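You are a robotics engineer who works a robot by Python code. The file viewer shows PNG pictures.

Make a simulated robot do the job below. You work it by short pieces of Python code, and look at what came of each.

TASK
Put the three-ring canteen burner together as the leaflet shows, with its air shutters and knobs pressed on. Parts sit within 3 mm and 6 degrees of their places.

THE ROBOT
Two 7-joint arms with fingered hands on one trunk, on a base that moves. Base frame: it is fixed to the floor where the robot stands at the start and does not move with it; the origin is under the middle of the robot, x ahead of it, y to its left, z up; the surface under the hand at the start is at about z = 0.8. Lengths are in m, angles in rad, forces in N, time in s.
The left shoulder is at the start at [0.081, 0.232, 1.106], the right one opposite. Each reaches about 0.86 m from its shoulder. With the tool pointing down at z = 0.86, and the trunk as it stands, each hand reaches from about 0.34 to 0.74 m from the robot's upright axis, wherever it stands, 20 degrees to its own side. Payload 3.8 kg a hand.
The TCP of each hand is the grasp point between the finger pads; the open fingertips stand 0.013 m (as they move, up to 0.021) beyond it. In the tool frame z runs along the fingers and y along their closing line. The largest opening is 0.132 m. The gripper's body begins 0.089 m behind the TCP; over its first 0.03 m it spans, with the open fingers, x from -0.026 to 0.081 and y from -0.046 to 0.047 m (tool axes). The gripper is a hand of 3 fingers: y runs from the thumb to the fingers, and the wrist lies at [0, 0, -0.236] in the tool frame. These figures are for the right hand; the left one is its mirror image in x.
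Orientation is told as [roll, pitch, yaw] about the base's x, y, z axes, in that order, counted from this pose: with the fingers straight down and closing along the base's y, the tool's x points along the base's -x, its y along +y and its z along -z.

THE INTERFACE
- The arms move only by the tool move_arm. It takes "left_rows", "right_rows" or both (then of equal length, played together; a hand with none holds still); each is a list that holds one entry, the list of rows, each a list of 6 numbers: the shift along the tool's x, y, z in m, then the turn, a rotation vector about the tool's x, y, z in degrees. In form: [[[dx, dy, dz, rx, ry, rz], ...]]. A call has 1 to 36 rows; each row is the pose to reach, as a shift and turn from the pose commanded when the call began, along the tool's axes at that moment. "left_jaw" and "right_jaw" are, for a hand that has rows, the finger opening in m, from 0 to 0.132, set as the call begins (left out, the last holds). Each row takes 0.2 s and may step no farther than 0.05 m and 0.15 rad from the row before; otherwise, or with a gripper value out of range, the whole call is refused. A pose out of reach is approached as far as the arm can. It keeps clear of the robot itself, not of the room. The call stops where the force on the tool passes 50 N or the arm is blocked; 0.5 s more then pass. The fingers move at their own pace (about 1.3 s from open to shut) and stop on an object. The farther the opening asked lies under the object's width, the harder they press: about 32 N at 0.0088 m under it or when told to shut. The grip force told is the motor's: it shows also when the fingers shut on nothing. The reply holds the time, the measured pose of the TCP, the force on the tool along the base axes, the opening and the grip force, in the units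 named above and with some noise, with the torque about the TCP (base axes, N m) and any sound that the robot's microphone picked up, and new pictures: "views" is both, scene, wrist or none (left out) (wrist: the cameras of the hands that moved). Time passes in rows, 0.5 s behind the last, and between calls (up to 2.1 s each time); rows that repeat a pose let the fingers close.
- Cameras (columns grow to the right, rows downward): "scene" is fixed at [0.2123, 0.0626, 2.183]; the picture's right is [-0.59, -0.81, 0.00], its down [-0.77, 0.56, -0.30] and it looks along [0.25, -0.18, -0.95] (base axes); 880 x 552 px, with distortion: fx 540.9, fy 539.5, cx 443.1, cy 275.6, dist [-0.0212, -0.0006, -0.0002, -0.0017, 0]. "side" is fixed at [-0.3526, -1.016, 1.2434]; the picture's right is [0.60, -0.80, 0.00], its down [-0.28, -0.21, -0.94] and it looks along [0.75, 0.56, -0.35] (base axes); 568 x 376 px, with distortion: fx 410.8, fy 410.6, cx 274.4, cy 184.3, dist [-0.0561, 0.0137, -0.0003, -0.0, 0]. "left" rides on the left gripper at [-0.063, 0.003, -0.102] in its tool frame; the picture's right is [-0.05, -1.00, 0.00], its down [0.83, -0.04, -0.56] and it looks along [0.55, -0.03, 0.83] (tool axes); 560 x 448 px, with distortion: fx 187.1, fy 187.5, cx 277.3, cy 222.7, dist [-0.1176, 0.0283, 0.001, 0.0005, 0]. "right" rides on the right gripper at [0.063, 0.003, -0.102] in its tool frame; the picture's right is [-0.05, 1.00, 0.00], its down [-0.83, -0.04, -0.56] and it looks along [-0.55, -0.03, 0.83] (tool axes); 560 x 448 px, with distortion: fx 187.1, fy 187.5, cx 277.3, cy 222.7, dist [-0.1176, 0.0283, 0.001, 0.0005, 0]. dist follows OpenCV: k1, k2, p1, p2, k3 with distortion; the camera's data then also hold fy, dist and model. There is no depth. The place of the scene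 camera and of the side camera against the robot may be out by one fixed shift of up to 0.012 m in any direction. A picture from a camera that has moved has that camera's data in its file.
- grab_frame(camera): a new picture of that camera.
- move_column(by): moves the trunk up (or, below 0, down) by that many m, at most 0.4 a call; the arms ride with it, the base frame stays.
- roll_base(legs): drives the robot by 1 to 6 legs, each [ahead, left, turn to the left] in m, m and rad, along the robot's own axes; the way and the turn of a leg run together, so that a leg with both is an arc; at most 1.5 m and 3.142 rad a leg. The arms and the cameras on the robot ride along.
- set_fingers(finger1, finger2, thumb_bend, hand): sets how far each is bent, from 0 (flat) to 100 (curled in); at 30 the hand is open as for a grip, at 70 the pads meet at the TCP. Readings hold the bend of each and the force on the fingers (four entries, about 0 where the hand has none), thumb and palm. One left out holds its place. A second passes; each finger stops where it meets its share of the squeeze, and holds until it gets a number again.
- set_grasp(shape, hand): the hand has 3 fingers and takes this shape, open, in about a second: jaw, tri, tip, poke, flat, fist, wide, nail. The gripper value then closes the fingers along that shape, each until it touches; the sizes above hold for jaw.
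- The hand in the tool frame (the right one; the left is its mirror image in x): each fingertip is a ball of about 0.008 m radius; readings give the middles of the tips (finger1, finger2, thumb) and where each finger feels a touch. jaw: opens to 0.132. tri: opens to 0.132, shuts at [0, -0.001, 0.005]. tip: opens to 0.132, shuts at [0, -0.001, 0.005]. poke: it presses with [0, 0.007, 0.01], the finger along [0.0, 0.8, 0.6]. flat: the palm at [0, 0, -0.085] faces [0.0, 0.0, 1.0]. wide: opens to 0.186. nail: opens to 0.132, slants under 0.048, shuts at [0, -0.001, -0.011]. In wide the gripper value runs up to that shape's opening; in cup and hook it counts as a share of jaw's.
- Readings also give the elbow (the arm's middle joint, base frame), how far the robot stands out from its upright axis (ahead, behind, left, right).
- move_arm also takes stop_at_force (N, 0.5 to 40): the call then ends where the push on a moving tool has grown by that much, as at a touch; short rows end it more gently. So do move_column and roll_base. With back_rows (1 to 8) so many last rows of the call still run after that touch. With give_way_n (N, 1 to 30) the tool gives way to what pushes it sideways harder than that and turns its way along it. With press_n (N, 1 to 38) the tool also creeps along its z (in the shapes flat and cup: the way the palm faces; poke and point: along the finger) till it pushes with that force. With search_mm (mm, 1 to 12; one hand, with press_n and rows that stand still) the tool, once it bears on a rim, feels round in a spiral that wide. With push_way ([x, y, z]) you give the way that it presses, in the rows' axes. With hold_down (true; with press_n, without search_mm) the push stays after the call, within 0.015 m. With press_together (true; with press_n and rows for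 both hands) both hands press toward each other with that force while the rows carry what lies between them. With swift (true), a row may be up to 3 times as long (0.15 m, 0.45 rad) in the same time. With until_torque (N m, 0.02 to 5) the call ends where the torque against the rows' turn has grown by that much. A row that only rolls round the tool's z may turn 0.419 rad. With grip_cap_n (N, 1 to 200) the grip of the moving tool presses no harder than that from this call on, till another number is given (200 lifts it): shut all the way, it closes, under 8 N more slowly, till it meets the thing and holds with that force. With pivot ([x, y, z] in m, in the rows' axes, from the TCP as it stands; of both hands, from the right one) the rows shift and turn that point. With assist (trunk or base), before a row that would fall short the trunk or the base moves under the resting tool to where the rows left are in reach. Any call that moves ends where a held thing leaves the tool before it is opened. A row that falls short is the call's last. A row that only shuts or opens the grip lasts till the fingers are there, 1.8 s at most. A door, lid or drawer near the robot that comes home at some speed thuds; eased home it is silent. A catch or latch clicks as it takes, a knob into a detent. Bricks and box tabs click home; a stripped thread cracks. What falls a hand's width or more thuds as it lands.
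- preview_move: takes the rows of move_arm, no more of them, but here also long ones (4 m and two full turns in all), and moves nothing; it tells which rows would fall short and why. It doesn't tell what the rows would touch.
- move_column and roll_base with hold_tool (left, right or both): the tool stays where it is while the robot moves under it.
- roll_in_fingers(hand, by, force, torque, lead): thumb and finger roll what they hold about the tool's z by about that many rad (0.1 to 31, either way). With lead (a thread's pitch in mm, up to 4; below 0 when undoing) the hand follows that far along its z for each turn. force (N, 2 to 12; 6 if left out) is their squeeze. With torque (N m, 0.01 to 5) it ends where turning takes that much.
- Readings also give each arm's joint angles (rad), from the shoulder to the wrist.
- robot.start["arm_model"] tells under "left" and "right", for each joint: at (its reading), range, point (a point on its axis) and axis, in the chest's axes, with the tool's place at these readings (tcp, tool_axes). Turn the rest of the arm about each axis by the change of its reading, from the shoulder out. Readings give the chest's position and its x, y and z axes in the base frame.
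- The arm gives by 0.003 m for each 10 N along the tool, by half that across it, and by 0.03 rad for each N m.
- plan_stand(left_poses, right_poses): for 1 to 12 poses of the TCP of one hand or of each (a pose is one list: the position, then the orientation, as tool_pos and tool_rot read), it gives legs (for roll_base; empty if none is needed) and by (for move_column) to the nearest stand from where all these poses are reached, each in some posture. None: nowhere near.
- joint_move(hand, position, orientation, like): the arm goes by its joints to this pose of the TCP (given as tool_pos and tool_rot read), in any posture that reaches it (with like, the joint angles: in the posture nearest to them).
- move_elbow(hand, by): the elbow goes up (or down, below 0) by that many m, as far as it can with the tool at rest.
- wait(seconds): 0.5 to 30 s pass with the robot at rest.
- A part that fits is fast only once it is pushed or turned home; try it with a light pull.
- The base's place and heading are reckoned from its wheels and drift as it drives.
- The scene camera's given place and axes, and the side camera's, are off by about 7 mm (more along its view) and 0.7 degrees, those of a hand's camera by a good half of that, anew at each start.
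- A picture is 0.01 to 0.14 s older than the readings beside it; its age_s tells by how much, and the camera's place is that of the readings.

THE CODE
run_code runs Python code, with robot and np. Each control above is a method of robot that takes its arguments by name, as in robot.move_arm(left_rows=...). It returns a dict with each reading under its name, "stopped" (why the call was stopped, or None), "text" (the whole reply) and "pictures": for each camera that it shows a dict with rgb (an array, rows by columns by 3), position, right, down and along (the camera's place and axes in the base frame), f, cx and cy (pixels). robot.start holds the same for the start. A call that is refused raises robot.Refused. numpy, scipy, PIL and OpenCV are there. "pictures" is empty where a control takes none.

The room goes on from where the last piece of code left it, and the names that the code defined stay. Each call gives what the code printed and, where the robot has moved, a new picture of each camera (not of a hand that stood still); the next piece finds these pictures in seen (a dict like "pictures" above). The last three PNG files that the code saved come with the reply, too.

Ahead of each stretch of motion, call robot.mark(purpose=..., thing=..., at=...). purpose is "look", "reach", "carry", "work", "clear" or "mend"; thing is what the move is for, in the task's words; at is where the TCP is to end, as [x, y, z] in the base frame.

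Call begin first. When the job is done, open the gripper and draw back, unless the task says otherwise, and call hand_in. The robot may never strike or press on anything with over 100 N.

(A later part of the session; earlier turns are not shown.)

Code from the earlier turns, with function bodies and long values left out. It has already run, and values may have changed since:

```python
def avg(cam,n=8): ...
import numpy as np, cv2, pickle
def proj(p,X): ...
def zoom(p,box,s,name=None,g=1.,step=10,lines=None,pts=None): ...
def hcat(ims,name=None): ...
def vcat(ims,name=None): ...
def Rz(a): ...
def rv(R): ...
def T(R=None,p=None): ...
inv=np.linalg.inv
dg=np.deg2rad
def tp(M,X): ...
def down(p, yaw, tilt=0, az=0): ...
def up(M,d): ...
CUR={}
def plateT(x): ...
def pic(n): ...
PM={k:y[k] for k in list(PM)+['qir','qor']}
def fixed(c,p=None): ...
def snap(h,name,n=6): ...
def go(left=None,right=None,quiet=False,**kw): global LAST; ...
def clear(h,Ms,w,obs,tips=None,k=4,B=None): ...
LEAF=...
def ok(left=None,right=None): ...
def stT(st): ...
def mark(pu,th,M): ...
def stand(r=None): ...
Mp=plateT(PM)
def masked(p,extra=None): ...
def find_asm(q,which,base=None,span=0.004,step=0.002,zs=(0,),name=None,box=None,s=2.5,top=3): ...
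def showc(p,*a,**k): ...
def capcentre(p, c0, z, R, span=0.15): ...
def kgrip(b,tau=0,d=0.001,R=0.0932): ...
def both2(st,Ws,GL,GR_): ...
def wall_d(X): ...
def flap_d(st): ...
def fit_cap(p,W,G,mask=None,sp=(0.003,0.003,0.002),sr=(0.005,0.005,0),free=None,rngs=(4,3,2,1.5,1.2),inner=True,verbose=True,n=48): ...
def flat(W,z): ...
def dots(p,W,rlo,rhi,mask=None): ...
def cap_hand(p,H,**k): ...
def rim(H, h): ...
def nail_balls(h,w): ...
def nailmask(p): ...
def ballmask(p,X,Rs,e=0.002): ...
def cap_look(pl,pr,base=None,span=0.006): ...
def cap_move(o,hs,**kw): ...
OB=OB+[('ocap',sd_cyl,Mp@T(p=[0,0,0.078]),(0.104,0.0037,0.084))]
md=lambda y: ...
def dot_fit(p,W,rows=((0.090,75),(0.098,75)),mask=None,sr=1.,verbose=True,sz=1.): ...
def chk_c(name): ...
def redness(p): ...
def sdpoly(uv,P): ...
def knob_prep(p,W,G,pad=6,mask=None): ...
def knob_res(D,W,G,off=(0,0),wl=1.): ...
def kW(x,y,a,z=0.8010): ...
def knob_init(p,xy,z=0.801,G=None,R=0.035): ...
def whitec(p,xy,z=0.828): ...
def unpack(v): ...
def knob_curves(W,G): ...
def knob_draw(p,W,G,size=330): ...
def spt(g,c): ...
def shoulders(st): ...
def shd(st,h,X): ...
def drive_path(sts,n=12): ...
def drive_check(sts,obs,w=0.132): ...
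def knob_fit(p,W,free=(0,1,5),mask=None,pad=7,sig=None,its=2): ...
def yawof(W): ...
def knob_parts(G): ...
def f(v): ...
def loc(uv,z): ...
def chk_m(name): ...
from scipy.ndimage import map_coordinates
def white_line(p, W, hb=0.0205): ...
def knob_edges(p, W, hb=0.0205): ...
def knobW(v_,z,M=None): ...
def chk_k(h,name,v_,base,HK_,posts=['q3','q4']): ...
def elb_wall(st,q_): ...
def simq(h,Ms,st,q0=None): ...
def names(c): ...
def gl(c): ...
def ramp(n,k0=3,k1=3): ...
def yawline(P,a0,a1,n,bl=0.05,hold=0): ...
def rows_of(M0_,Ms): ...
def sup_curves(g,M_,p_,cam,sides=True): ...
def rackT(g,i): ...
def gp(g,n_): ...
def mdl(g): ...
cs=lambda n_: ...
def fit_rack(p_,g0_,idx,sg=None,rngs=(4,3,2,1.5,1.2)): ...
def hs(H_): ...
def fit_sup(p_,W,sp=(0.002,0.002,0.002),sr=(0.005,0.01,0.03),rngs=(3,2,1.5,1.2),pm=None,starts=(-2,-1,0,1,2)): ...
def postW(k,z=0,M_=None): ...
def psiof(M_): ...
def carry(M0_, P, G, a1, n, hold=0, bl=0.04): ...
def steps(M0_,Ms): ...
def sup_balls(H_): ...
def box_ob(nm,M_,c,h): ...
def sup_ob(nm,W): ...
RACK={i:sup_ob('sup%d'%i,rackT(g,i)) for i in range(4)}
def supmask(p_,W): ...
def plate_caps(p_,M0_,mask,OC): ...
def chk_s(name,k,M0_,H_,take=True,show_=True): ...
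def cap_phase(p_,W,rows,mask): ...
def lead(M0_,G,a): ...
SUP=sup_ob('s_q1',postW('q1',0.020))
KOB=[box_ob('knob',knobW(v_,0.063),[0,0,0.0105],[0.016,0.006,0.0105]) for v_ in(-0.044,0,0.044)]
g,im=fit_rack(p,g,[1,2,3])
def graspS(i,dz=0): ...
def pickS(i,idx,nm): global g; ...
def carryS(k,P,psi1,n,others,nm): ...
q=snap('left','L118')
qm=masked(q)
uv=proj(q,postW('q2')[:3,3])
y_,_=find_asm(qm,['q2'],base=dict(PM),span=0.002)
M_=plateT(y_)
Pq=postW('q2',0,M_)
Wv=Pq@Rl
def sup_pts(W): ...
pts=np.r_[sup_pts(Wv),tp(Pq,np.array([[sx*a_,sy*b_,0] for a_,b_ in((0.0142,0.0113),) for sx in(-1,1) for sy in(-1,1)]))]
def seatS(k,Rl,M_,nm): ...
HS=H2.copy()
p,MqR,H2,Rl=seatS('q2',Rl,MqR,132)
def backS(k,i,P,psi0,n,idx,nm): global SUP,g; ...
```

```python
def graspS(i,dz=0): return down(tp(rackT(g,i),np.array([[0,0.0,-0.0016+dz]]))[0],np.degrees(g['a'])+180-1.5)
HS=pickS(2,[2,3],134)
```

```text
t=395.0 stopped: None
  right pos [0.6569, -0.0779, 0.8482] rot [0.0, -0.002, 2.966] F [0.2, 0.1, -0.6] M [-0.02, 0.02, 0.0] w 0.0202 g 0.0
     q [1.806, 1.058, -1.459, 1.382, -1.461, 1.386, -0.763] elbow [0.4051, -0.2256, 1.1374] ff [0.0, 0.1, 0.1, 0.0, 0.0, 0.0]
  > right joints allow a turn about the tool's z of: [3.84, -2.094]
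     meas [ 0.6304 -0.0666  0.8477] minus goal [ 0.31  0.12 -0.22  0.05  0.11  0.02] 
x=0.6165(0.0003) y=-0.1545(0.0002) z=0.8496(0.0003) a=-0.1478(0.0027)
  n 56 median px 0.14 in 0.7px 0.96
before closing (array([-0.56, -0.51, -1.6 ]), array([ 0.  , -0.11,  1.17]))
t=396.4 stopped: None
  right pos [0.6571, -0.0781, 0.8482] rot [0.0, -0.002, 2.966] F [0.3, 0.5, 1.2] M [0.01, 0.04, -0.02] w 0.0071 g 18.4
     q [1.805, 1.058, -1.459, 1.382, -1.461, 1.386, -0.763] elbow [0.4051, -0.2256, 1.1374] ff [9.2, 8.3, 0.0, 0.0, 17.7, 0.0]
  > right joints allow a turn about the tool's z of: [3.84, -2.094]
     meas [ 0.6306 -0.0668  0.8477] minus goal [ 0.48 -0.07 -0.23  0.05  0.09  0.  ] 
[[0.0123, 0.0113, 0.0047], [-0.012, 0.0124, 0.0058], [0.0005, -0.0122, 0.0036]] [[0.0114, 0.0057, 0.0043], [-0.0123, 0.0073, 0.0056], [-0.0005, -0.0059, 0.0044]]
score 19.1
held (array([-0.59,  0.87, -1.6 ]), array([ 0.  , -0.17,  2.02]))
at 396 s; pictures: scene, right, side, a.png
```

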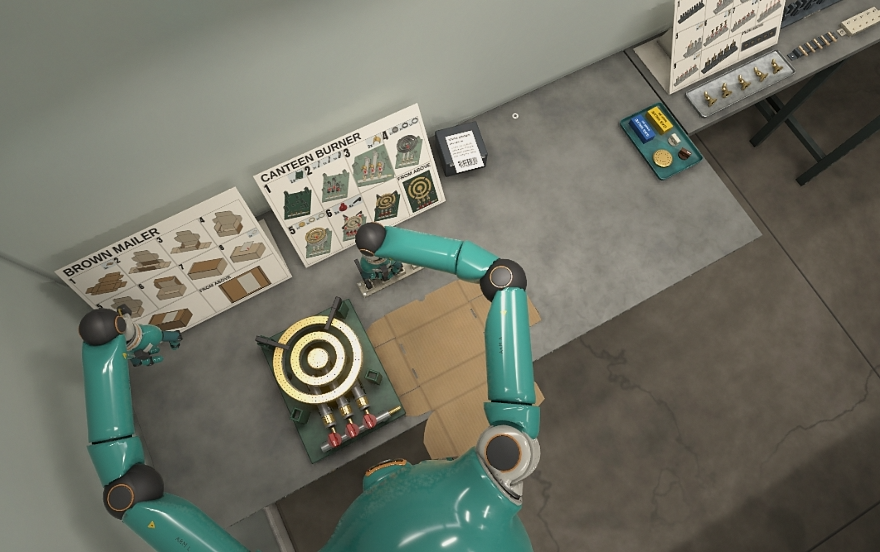

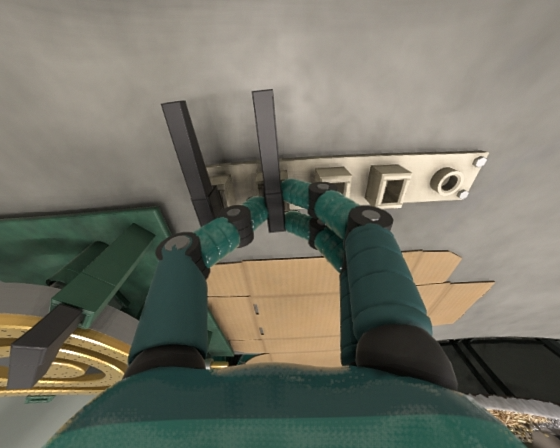

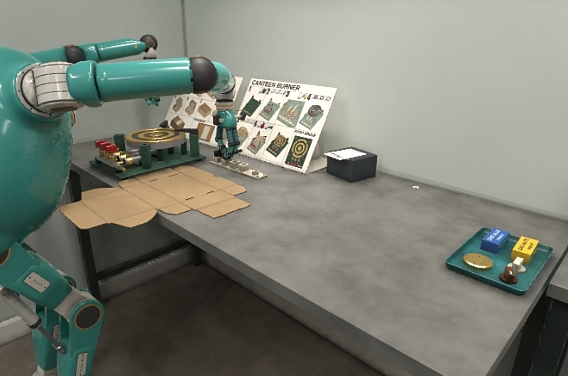

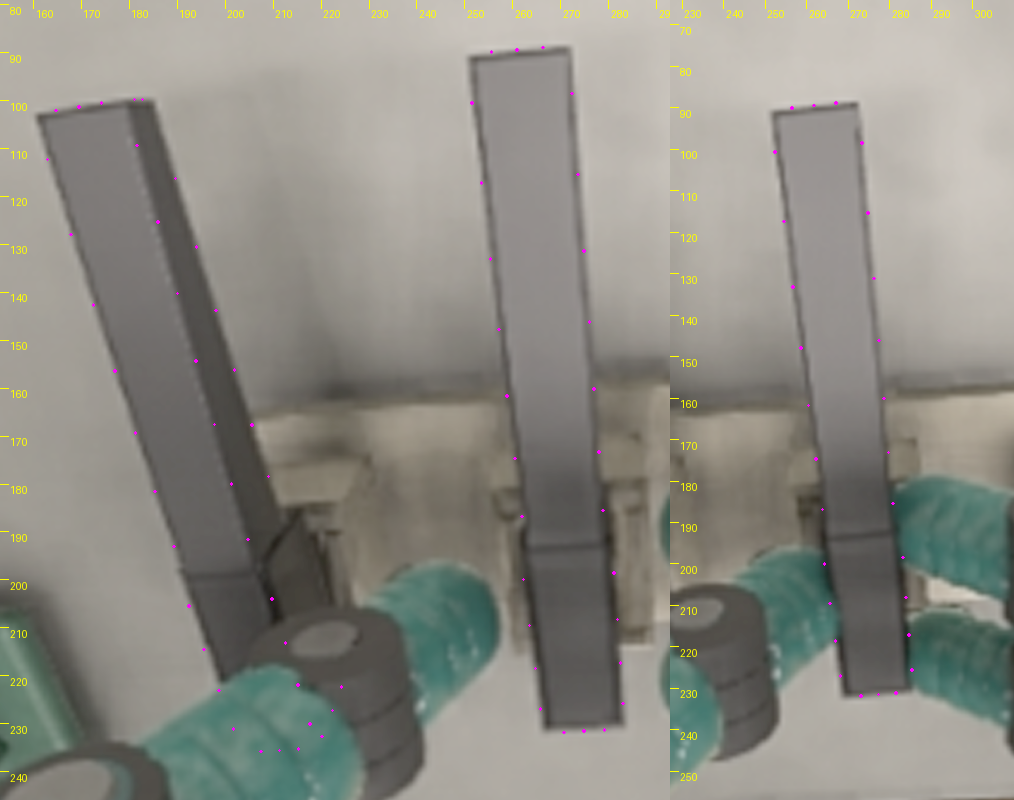

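```python
rr=carryS('q4',[[0.622,-0.058,0.965],[0.555,0.08,0.985],[0.475,0.24,0.98]],126,16,RACK[3],136)
p,MqR,H2,Rl=chk_s('R136','q4',T(p=[0.001,0.0015,0])@Mp,HS)
```

```text
(np.float64(0.034), np.float64(0.067)) (array([ 2.2229,  0.449 , -1.4532,  1.6571, -1.301 ,  1.4204,  0.9834]), np.float64(0.1), None) [('q4', 30.0), ('sup3', 30.2), ('ocap', 34.5), ('out', 40.9)] [('sup3', 34.5), ('ocap', 39.2), ('s_q1', 40.9), ('out', 46.4)]
every row is in reach
t=401.0 stopped: None
  right pos [0.4847, 0.2804, 0.9416] rot [0.003, -0.001, 2.161] F [0.8, -0.8, -1.4] M [0.02, 0.01, 0.01] w 0.0061 g 17.9
     q [2.218, 0.447, -1.457, 1.646, -1.299, 1.421, 0.972] elbow [0.457, -0.014, 1.214] ff [8.7, 7.8, 0.1, 0.0, 16.4, 0.1]
  > right joints allow a turn about the tool's z of: [2.793, -4.014]
     meas [0.4564 0.2907 0.941 ] minus goal [ 2.33  0.16  0.73 -0.16  0.12 -0.03] 
score 17.2
dots 60 median px 0.06
in tool [-0.47  0.58 -1.49] [ 0.   -0.12  2.32] | plate shift [-0.4   1.56 -0.41  0.01 -0.02  0.06]
top in post frame [ 1.02  1.57 44.8 ] tenon end [0.98 1.56 6.8 ] rot [-0.03  0.05  0.23]
at 401 s; pictures: scene, right, side, a.png
```

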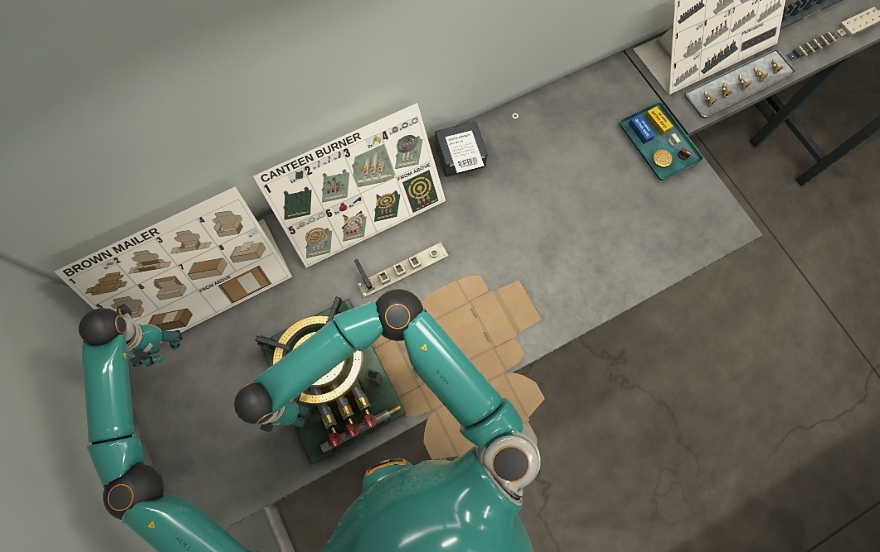

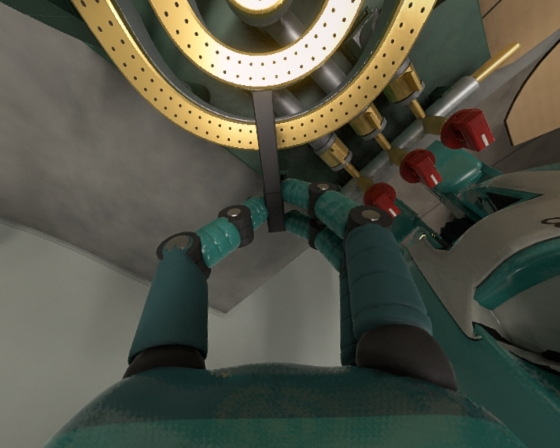

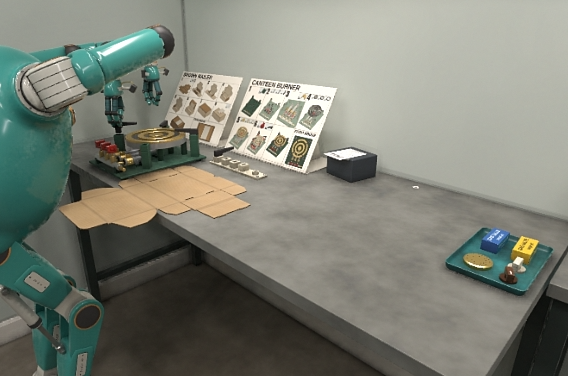

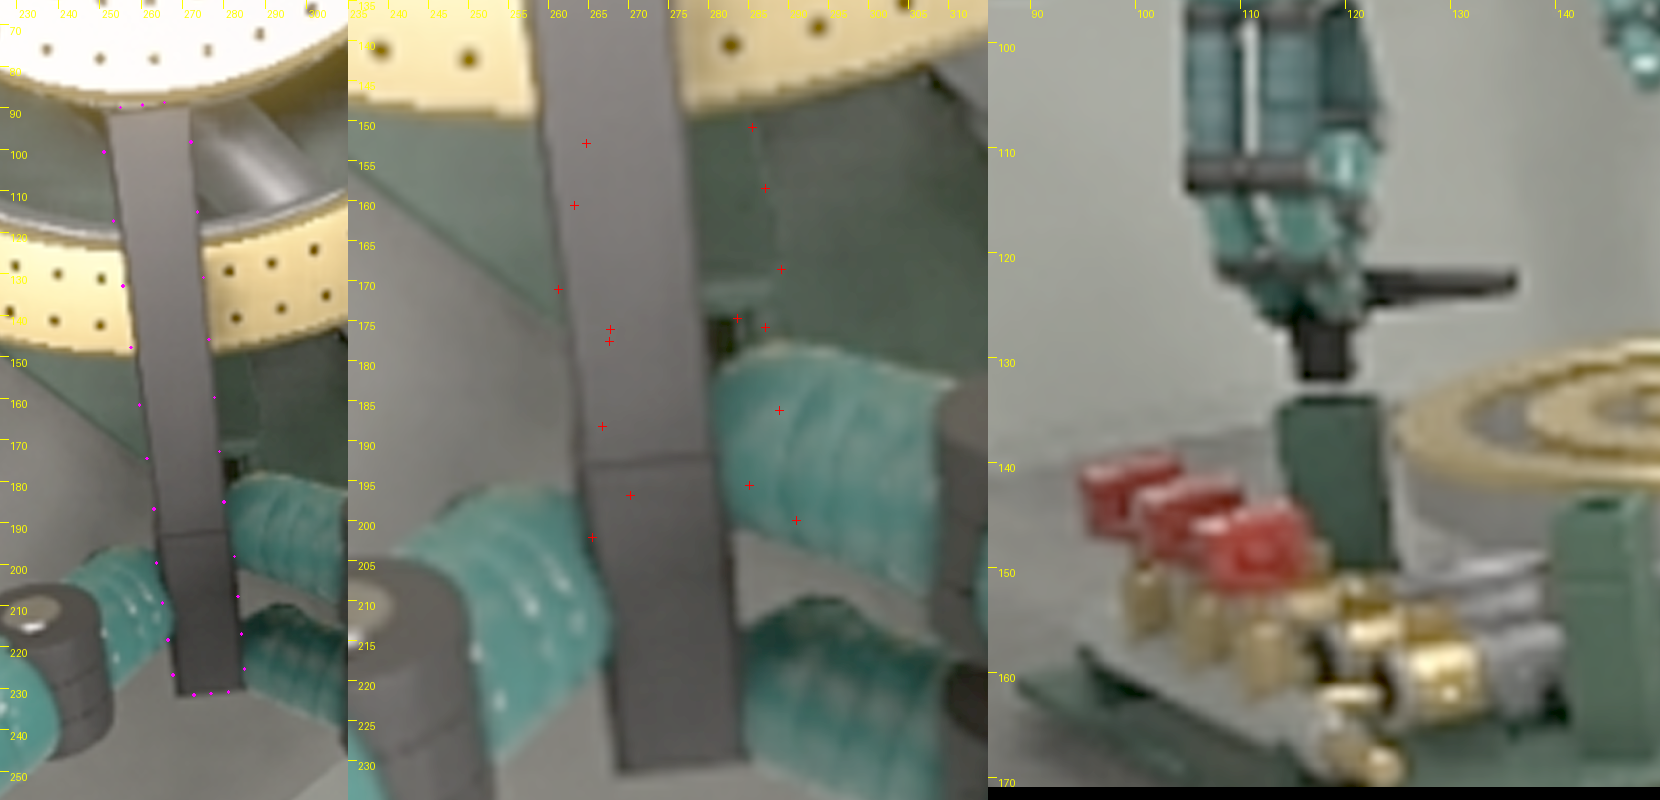

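```python
HS=H2.copy()
p,MqR,H2,Rl=seatS('q4',Rl,MqR,137)
```

```text
t=402.6 stopped: stopped in row 6 (right hand): the force on the tool changed by as much as was asked; the commanded pose now lies on the row's line, as far along as the tool got
  right pos [0.4838, 0.2804, 0.9317] rot [0.005, -0.002, 2.157] F [-0.1, -1.2, -1.4] M [-0.02, -0.02, 0.01] w 0.0061 g 17.8
     q [2.206, 0.443, -1.468, 1.658, -1.312, 1.408, 0.991] elbow [0.4568, -0.0123, 1.2112] ff [8.9, 8.1, 0.1, 0.0, 16.3, 0.0]
  > right joints allow a turn about the tool's z of: [2.793, -4.014]
  > stopped in row 6 (right hand): the force on the tool changed by as much as was asked; the commanded pose now lies on the row's line, as far along as the tool got
     meas [0.4539 0.29   0.9317] minus goal [ 1.5  -0.38 21.17 -0.18  0.19 -0.17] RESYNC
score 15.7
dots 57 median px 0.05
in tool [-0.99  0.62 -0.49] [ 0.   -0.11  2.77] | plate shift [ 1.06  1.01 -0.51 -0.18  0.15  0.08]
top in post frame [-0.46 -0.26 35.39] tenon end [-0.51 -0.28 -2.61] rot [-0.03  0.08  0.26]
at 403 s; pictures: scene, right, side, a.png
```

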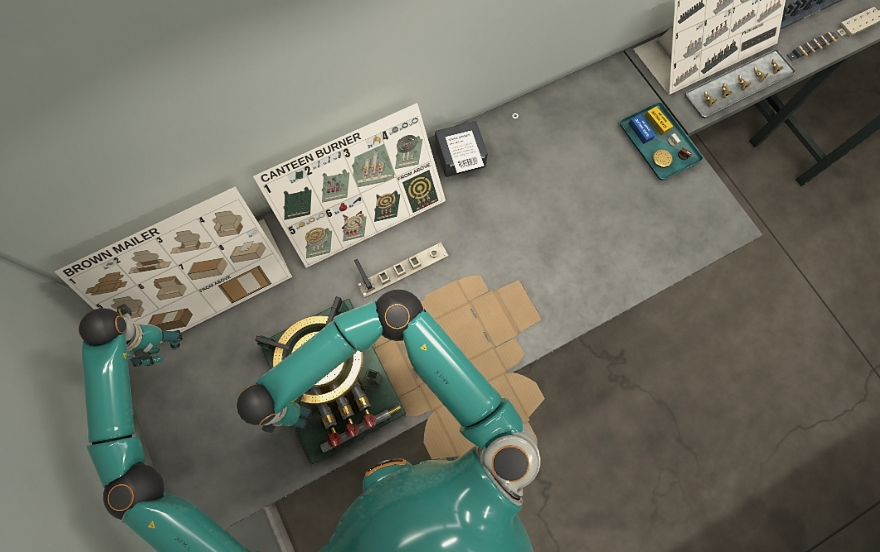

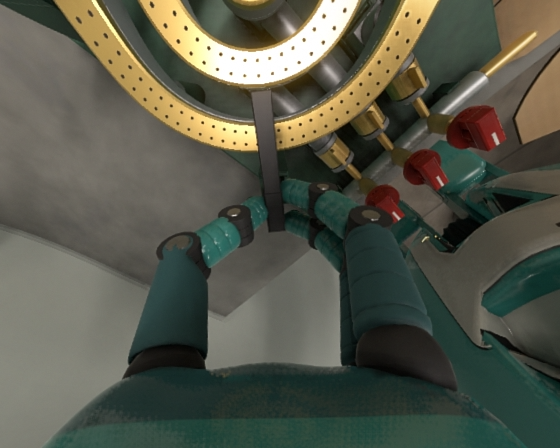

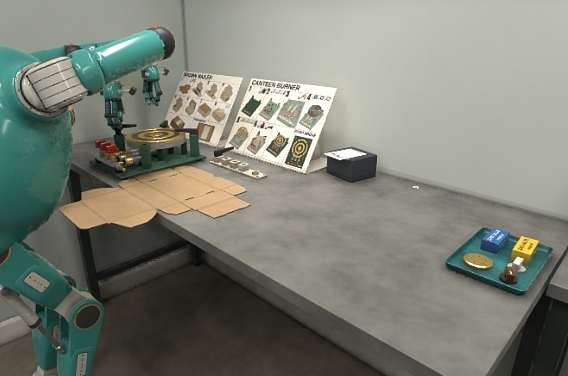

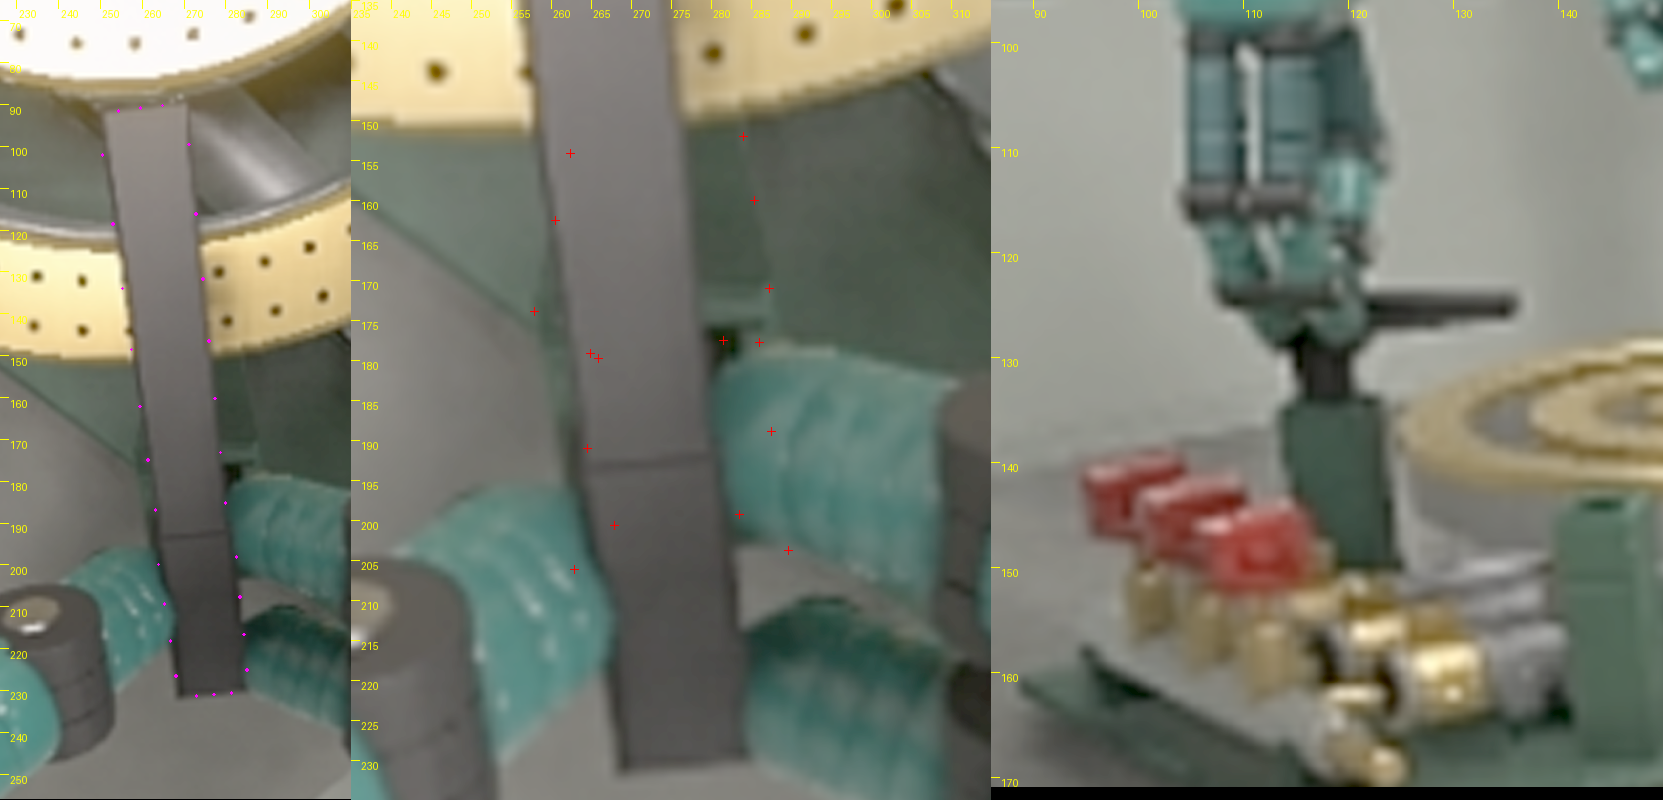

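```python
def sup_feats(p_,W):
    gimg=p_['rgb'].astype(float).mean(2); o=[]
    def prof(P0,P1,n=241):
        t=np.linspace(0,1,n); X=np.array(P0)[None]*(1-t[:,None])+np.array(P1)[None]*t[:,None]; uv=proj(p_,tp(W,X)); return X,map_coordinates(gimg,[uv[:,1],uv[:,0]],order=3)
    def along(x0,x1,kind):
        A_=0
        for y_ in np.linspace(-0.003,0.003,7): X,a=prof([x0,y_,0],[x1,y_,0]); A_=A_+a
        return X[np.argmin(A_) if kind=='min' else np.argmax(np.gradient(A_)*kind),0]
    o=dict(tip=along(0.0645,0.0705,'min'),seam=along(0.011,0.018,'min'),back=along(-0.0175,-0.0115,-1))
    return {k:round(float(v_)*1e3,2) for k,v_ in o.items()}
H0=inv(pic('R135')['tool'])@fit_sup(pic('R135'),rackT(g,2))[0]
ims=[]
for n_ in('R135','R136','R137'):
    p_=pic(n_); print(n_,sup_feats(p_,p_['tool']@H0)); ims.append(vcat([zoom(p_,(243,80,283,105),14,g=0.6,step=5),zoom(p_,(255,185,295,238),14,g=0.5,step=5)]))
hcat(ims,'a.png')
for n_ in('R124','R125','R126','R127'): p_=pic(n_); print(n_,sup_feats(p_,p_['tool']@H0))
for n_ in('R130','R131','R132'): p_=pic(n_); print(n_,sup_feats(p_,p_['tool']@H0))
```

```text
score 19.1
R135 {'tip': 67.25, 'seam': 14.21, 'back': -14.57}
R136 {'tip': 67.33, 'seam': 14.53, 'back': -14.4}
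R137 {'tip': 67.55, 'seam': 14.41, 'back': -14.2}
R124 {'tip': 68.15, 'seam': 14.76, 'back': -14.25}
R125 {'tip': 68.3, 'seam': 14.88, 'back': -14.25}
R126 {'tip': 68.25, 'seam': 14.88, 'back': -14.28}
R127 {'tip': 68.3, 'seam': 14.7, 'back': -14.2}
R130 {'tip': 67.3, 'seam': 14.47, 'back': -14.08}
R131 {'tip': 67.62, 'seam': 14.85, 'back': -13.85}
R132 {'tip': 67.62, 'seam': 14.62, 'back': -13.9}
at 403 s; pictures: a.png
```

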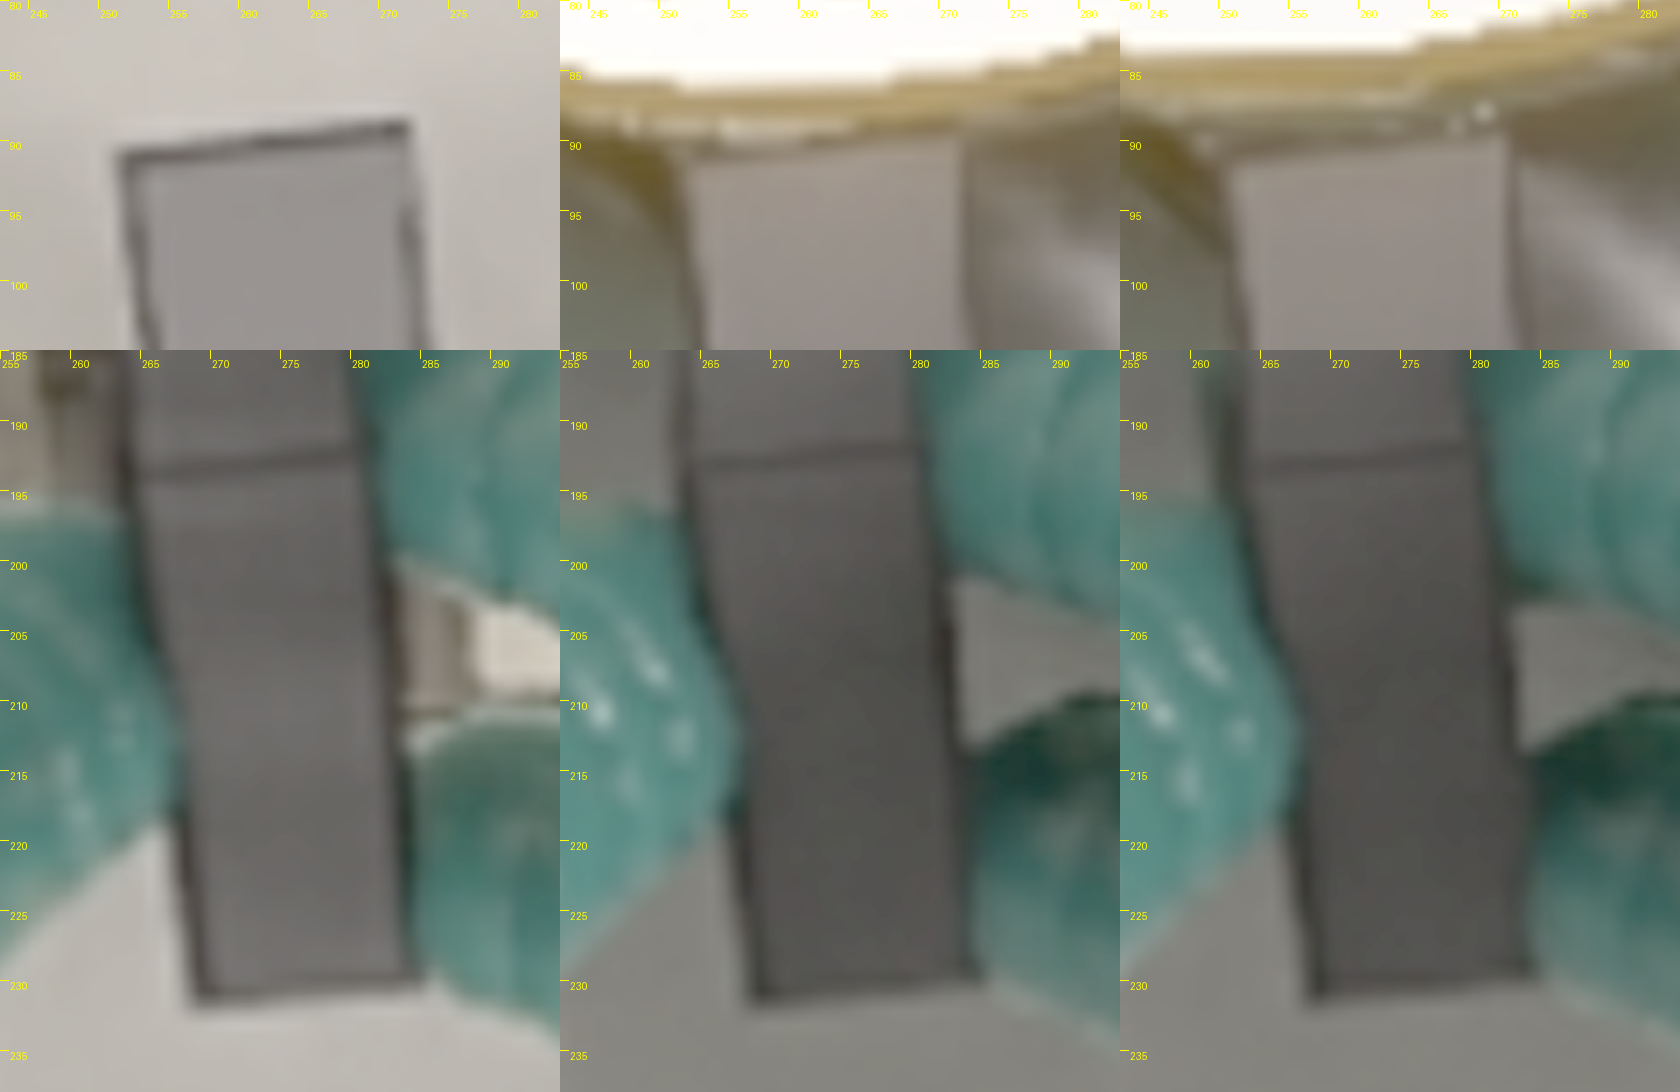

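```python
sd=fixed('side',avg('side',12)); gi=sd['rgb'].astype(float).mean(2)
Pq=postW('q4')
def row_edges(yrow,x0,x1):
    xs=np.linspace(x0,x1,400); a=map_coordinates(gi,[np.full(400,yrow),xs],order=3); d=np.gradient(a); return round(xs[np.argmin(d[:200])],2),round(xs[200+np.argmax(d[200:])],2)
for yr_ in(129.5,130.5,131.5,132.3): print('tenon',yr_,row_edges(yr_,111,123))
for yr_ in(135,136,137,138): print('post',yr_,row_edges(yr_,110,126))
def ext(P): uv=proj(sd,tp(Pq,np.array(P))); return uv[:,0].min().round(2),uv[:,0].max().round(2),uv[:,1].mean().round(2)
for z_ in(0.012,0.006): print('model tenon',ext([[sx*0.009,sy*0.006,z_] for sx in(-1,1) for sy in(-1,1)]))
for z_ in(-0.004,-0.014): print('model post',ext([[sx*0.0142,sy*0.0113,z_] for sx in(-1,1) for sy in(-1,1)]))
q=snap('left','L119'); uv=proj(q,Pq[:3,3]); print(uv)
hcat([zoom(sd,(104,118,132,146),25,g=0.8,step=2),zoom(q,(uv[0]-30,uv[1]-25,uv[0]+40,uv[1]+45),10,g=0.55,step=5)],'a.png')
```

```text
tenon 129.5 (np.float64(114.49), np.float64(121.26))
tenon 130.5 (np.float64(114.52), np.float64(120.53))
tenon 131.5 (np.float64(114.58), np.float64(120.53))
tenon 132.3 (np.float64(114.76), np.float64(120.62))
post 135 (np.float64(113.41), np.float64(123.27))
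post 136 (np.float64(113.09), np.float64(123.83))
post 137 (np.float64(113.41), np.float64(123.67))
post 138 (np.float64(113.49), np.float64(123.47))
model tenon (np.float64(114.82), np.float64(121.0), np.float64(130.75))
model tenon (np.float64(115.04), np.float64(121.21), np.float64(132.4))
model post (np.float64(113.43), np.float64(123.5), np.float64(135.14))
model post (np.float64(113.8), np.float64(123.84), np.float64(137.87))
[372.4225 324.0973]
at 403 s; pictures: a.png
```

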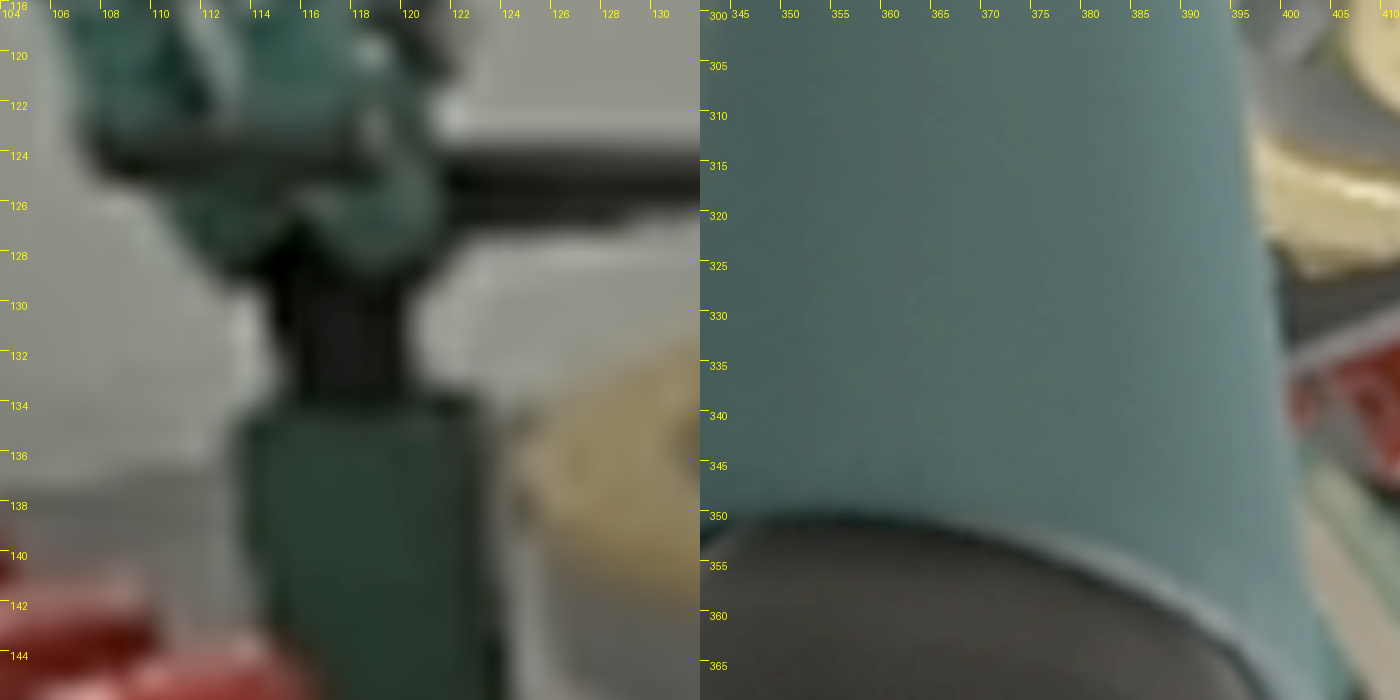

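```python
Pq=postW('q4',0,MqR)
G1=T(p=Pq[:3,:3]@np.array([0.0005,0.0,0]))@CUR['right']
mark('carry','black pan support',up(G1,-0.016))
r=go(right=[up(G1,-z) for z in (0.0,0.0015,0.004,0.007,0.010,0.0125,0.0145,0.0165,0.0185,0.0205,0.022)],stop_at_force=10)
p,MqR,H2,Rl=chk_s('R138','q4',MqR,HS)
```

```text
t=405.5 stopped: stopped in row 11 (right hand): the force on the tool changed by as much as was asked; the commanded pose now lies on the row's line, as far along as the tool got
  right pos [0.4826, 0.281, 0.9162] rot [0.005, -0.002, 2.157] F [0.6, -0.8, 0.2] M [-0.03, 0.02, -0.01] w 0.0063 g 18.5
     q [2.183, 0.433, -1.485, 1.663, -1.34, 1.386, 1.0] elbow [0.4581, -0.0128, 1.2019] ff [9.6, 8.2, 0.0, 0.0, 17.7, 0.0]
  > right joints allow a turn about the tool's z of: [2.793, -4.014]
  > stopped in row 11 (right hand): the force on the tool changed by as much as was asked; the commanded pose now lies on the row's line, as far along as the tool got
     meas [0.4534 0.2908 0.9161] minus goal [-0.75  1.14  6.43 -0.03 -0.07 -0.03] RESYNC
score 17.2
dots 52 median px 0.05
in tool [-0.89  0.36 -0.69] [-0.   -0.08  2.09] | plate shift [ 0.75  1.53  0.42 -0.15  0.1   0.06]
top in post frame [-0.62  0.14 19.1 ] tenon end [ -0.65   0.11 -18.9 ] rot [-0.05  0.05 -0.42]
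at 406 s; pictures: scene, right, side, a.png
```

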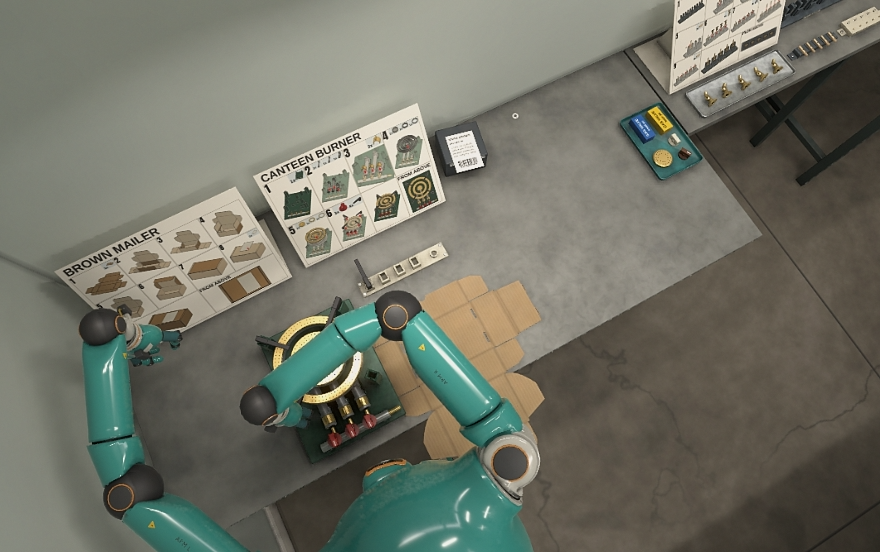

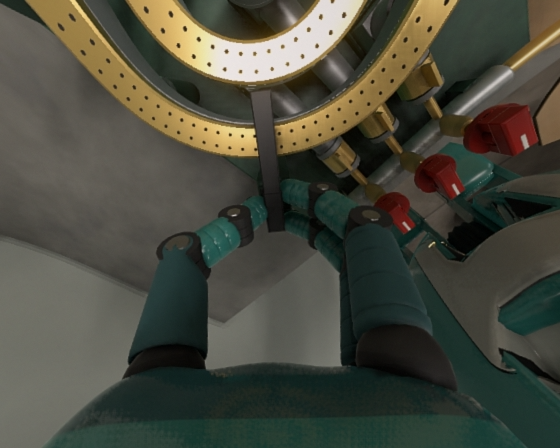

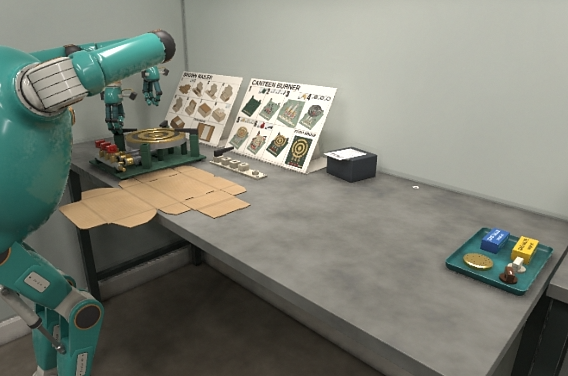

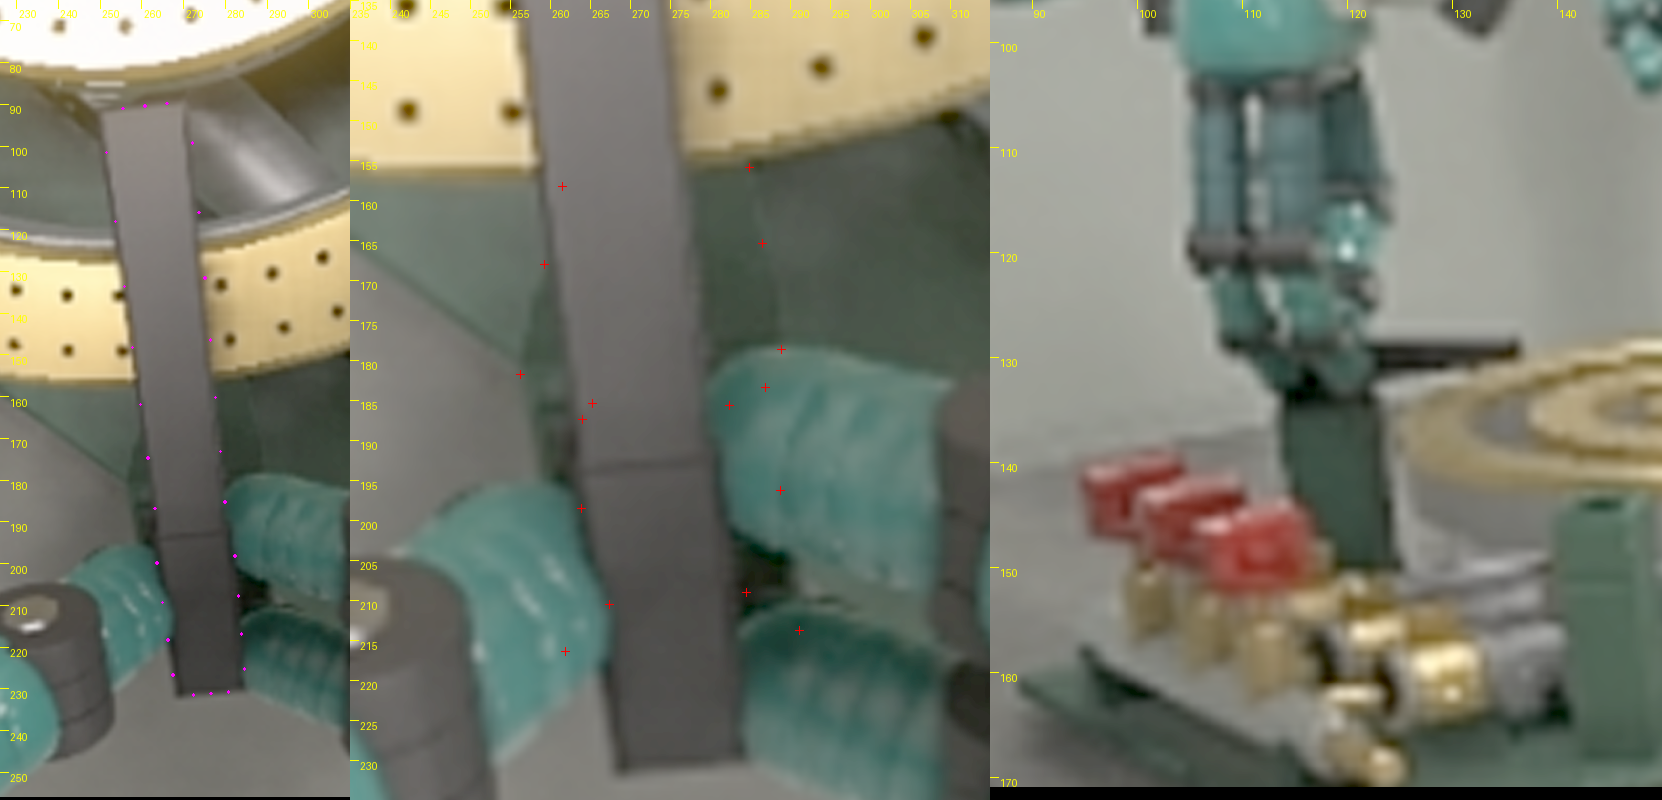

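```python
print(clear('right',[graspS(3,d_) for d_ in np.arange(0,0.09,0.01)],0.022,OB+SUP))
backS('q4',3,[[0.462,0.275,0.965],[0.56,0.09,0.97],[0.632,-0.022,0.955]],126,16,[3],139)
```

```text
[('s_q1', 26.9), ('q1', 27.1), ('plate', 39.5), ('ocap', 72.8)]
(np.float64(0.033), np.float64(0.067)) (array([ 1.8632,  0.9703, -1.4531,  1.3565, -1.4474,  1.428 , -0.6863]), np.float64(0.1), None) [('s_q4', 12.4), ('sup3', 14.7), ('s_q1', 26.8), ('q4', 29.9)]
every row is in reach
t=410.8 stopped: None
  right pos [0.6635, -0.0335, 0.8714] rot [-0.003, 0.001, 2.962] F [1.0, 0.3, 0.7] M [-0.01, 0.01, 0.0] w 0.0211 g 0.1
     q [1.869, 0.979, -1.457, 1.367, -1.443, 1.424, -0.686] elbow [0.4202, -0.204, 1.1473] ff [0.0, 0.0, 0.0, 0.0, 0.0, 0.1]
  > right joints allow a turn about the tool's z of: [3.665, -2.269]
     meas [ 0.6367 -0.0227  0.8708] minus goal [ 0.58 -0.72 -1.17  0.16 -0.07  0.14] 
x=0.6158(0.0007) y=-0.1539(0.0003) z=0.8499(0.0006) a=-0.1532(0.0049)
  n 26 median px 0.2 in 0.7px 0.96
support in tool (array([ 0.03, -0.5 , 22.1 ]), array([ 0.  , -0.11,  1.19]))
at 411 s; pictures: scene, right, side, a.png
```

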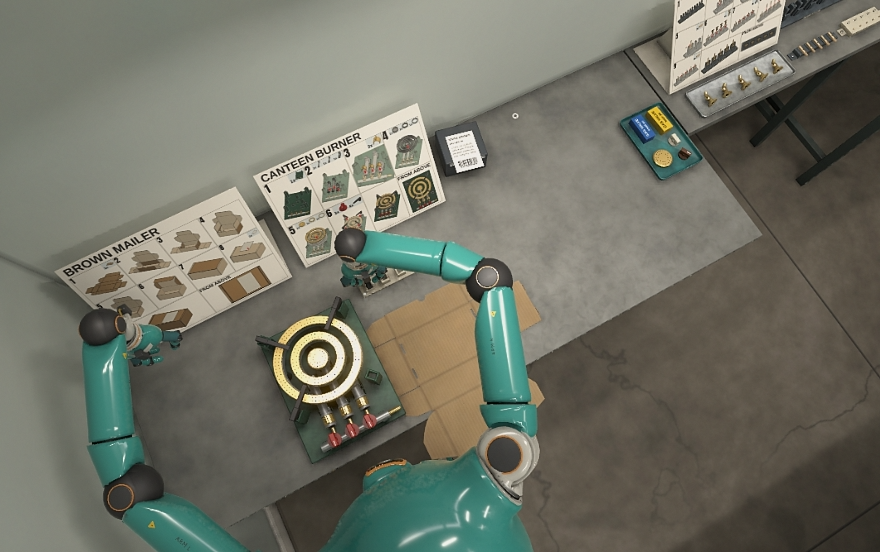

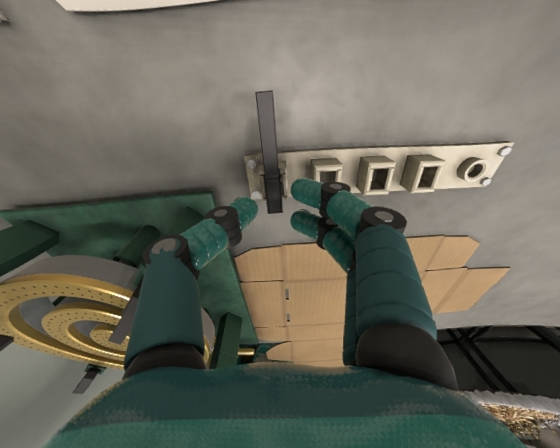

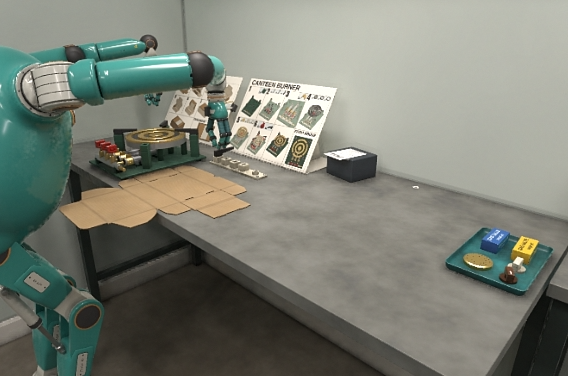

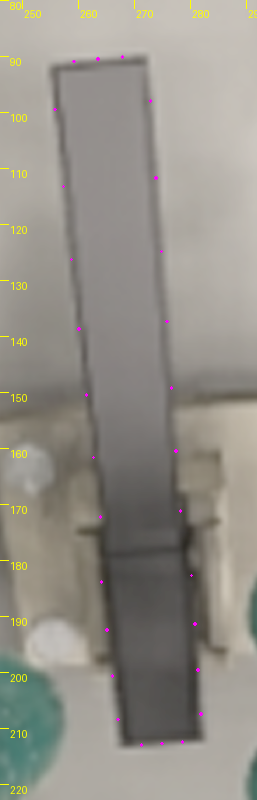

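```python
def graspS(i,dz=0): return down(tp(rackT(g,i),np.array([[-0.0003,0.0006,-0.0016+dz]]))[0],np.degrees(g['a'])+180-1.5)
HS=pickS(3,[3],140)
```

```text
t=412.2 stopped: None
  right pos [0.6646, -0.0325, 0.8479] rot [-0.005, 0.003, 2.962] F [-0.2, -0.3, -0.1] M [0.02, -0.01, -0.01] w 0.0211 g 0.0
     q [1.834, 0.96, -1.466, 1.356, -1.466, 1.388, -0.684] elbow [0.4241, -0.2013, 1.1335] ff [0.1, 0.1, 0.0, 0.0, 0.0, 0.0]
  > right joints allow a turn about the tool's z of: [3.665, -2.269]
     meas [ 0.6371 -0.0216  0.8488] minus goal [ 1.07 -0.78  0.58  0.19 -0.14  0.41] 
x=0.6143(0.0005) y=-0.1537(0.0002) z=0.8496(0.0005) a=-0.1572(0.0038)
  n 28 median px 0.16 in 0.7px 0.89
before closing (array([-0.67,  0.59, -1.32]), array([ 0.  , -0.11,  1.27]))
t=413.6 stopped: None
  right pos [0.664, -0.0317, 0.8473] rot [-0.005, 0.003, 2.962] F [0.1, 0.7, 0.6] M [0.02, 0.0, -0.02] w 0.0077 g 17.7
     q [1.834, 0.96, -1.466, 1.356, -1.466, 1.386, -0.684] elbow [0.4241, -0.2013, 1.1335] ff [8.5, 7.8, 0.1, 0.1, 16.2, 0.1]
  > right joints allow a turn about the tool's z of: [3.665, -2.269]
     meas [ 0.6375 -0.0205  0.8472] minus goal [ 1.39  0.28 -1.03  0.1  -0.16  0.47] 
[[0.0117, 0.0114, 0.0056], [-0.0118, 0.0117, 0.005], [0.0005, -0.0118, 0.004]] [[0.0108, 0.0057, 0.0057], [-0.0123, 0.0061, 0.0045], [-0.0008, -0.0056, 0.0043]]
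score 16.8
held (array([-0.56,  0.1 , -1.85]), array([ 0.01, -0.2 ,  1.38]))
at 414 s; pictures: scene, right, side, a.png
```

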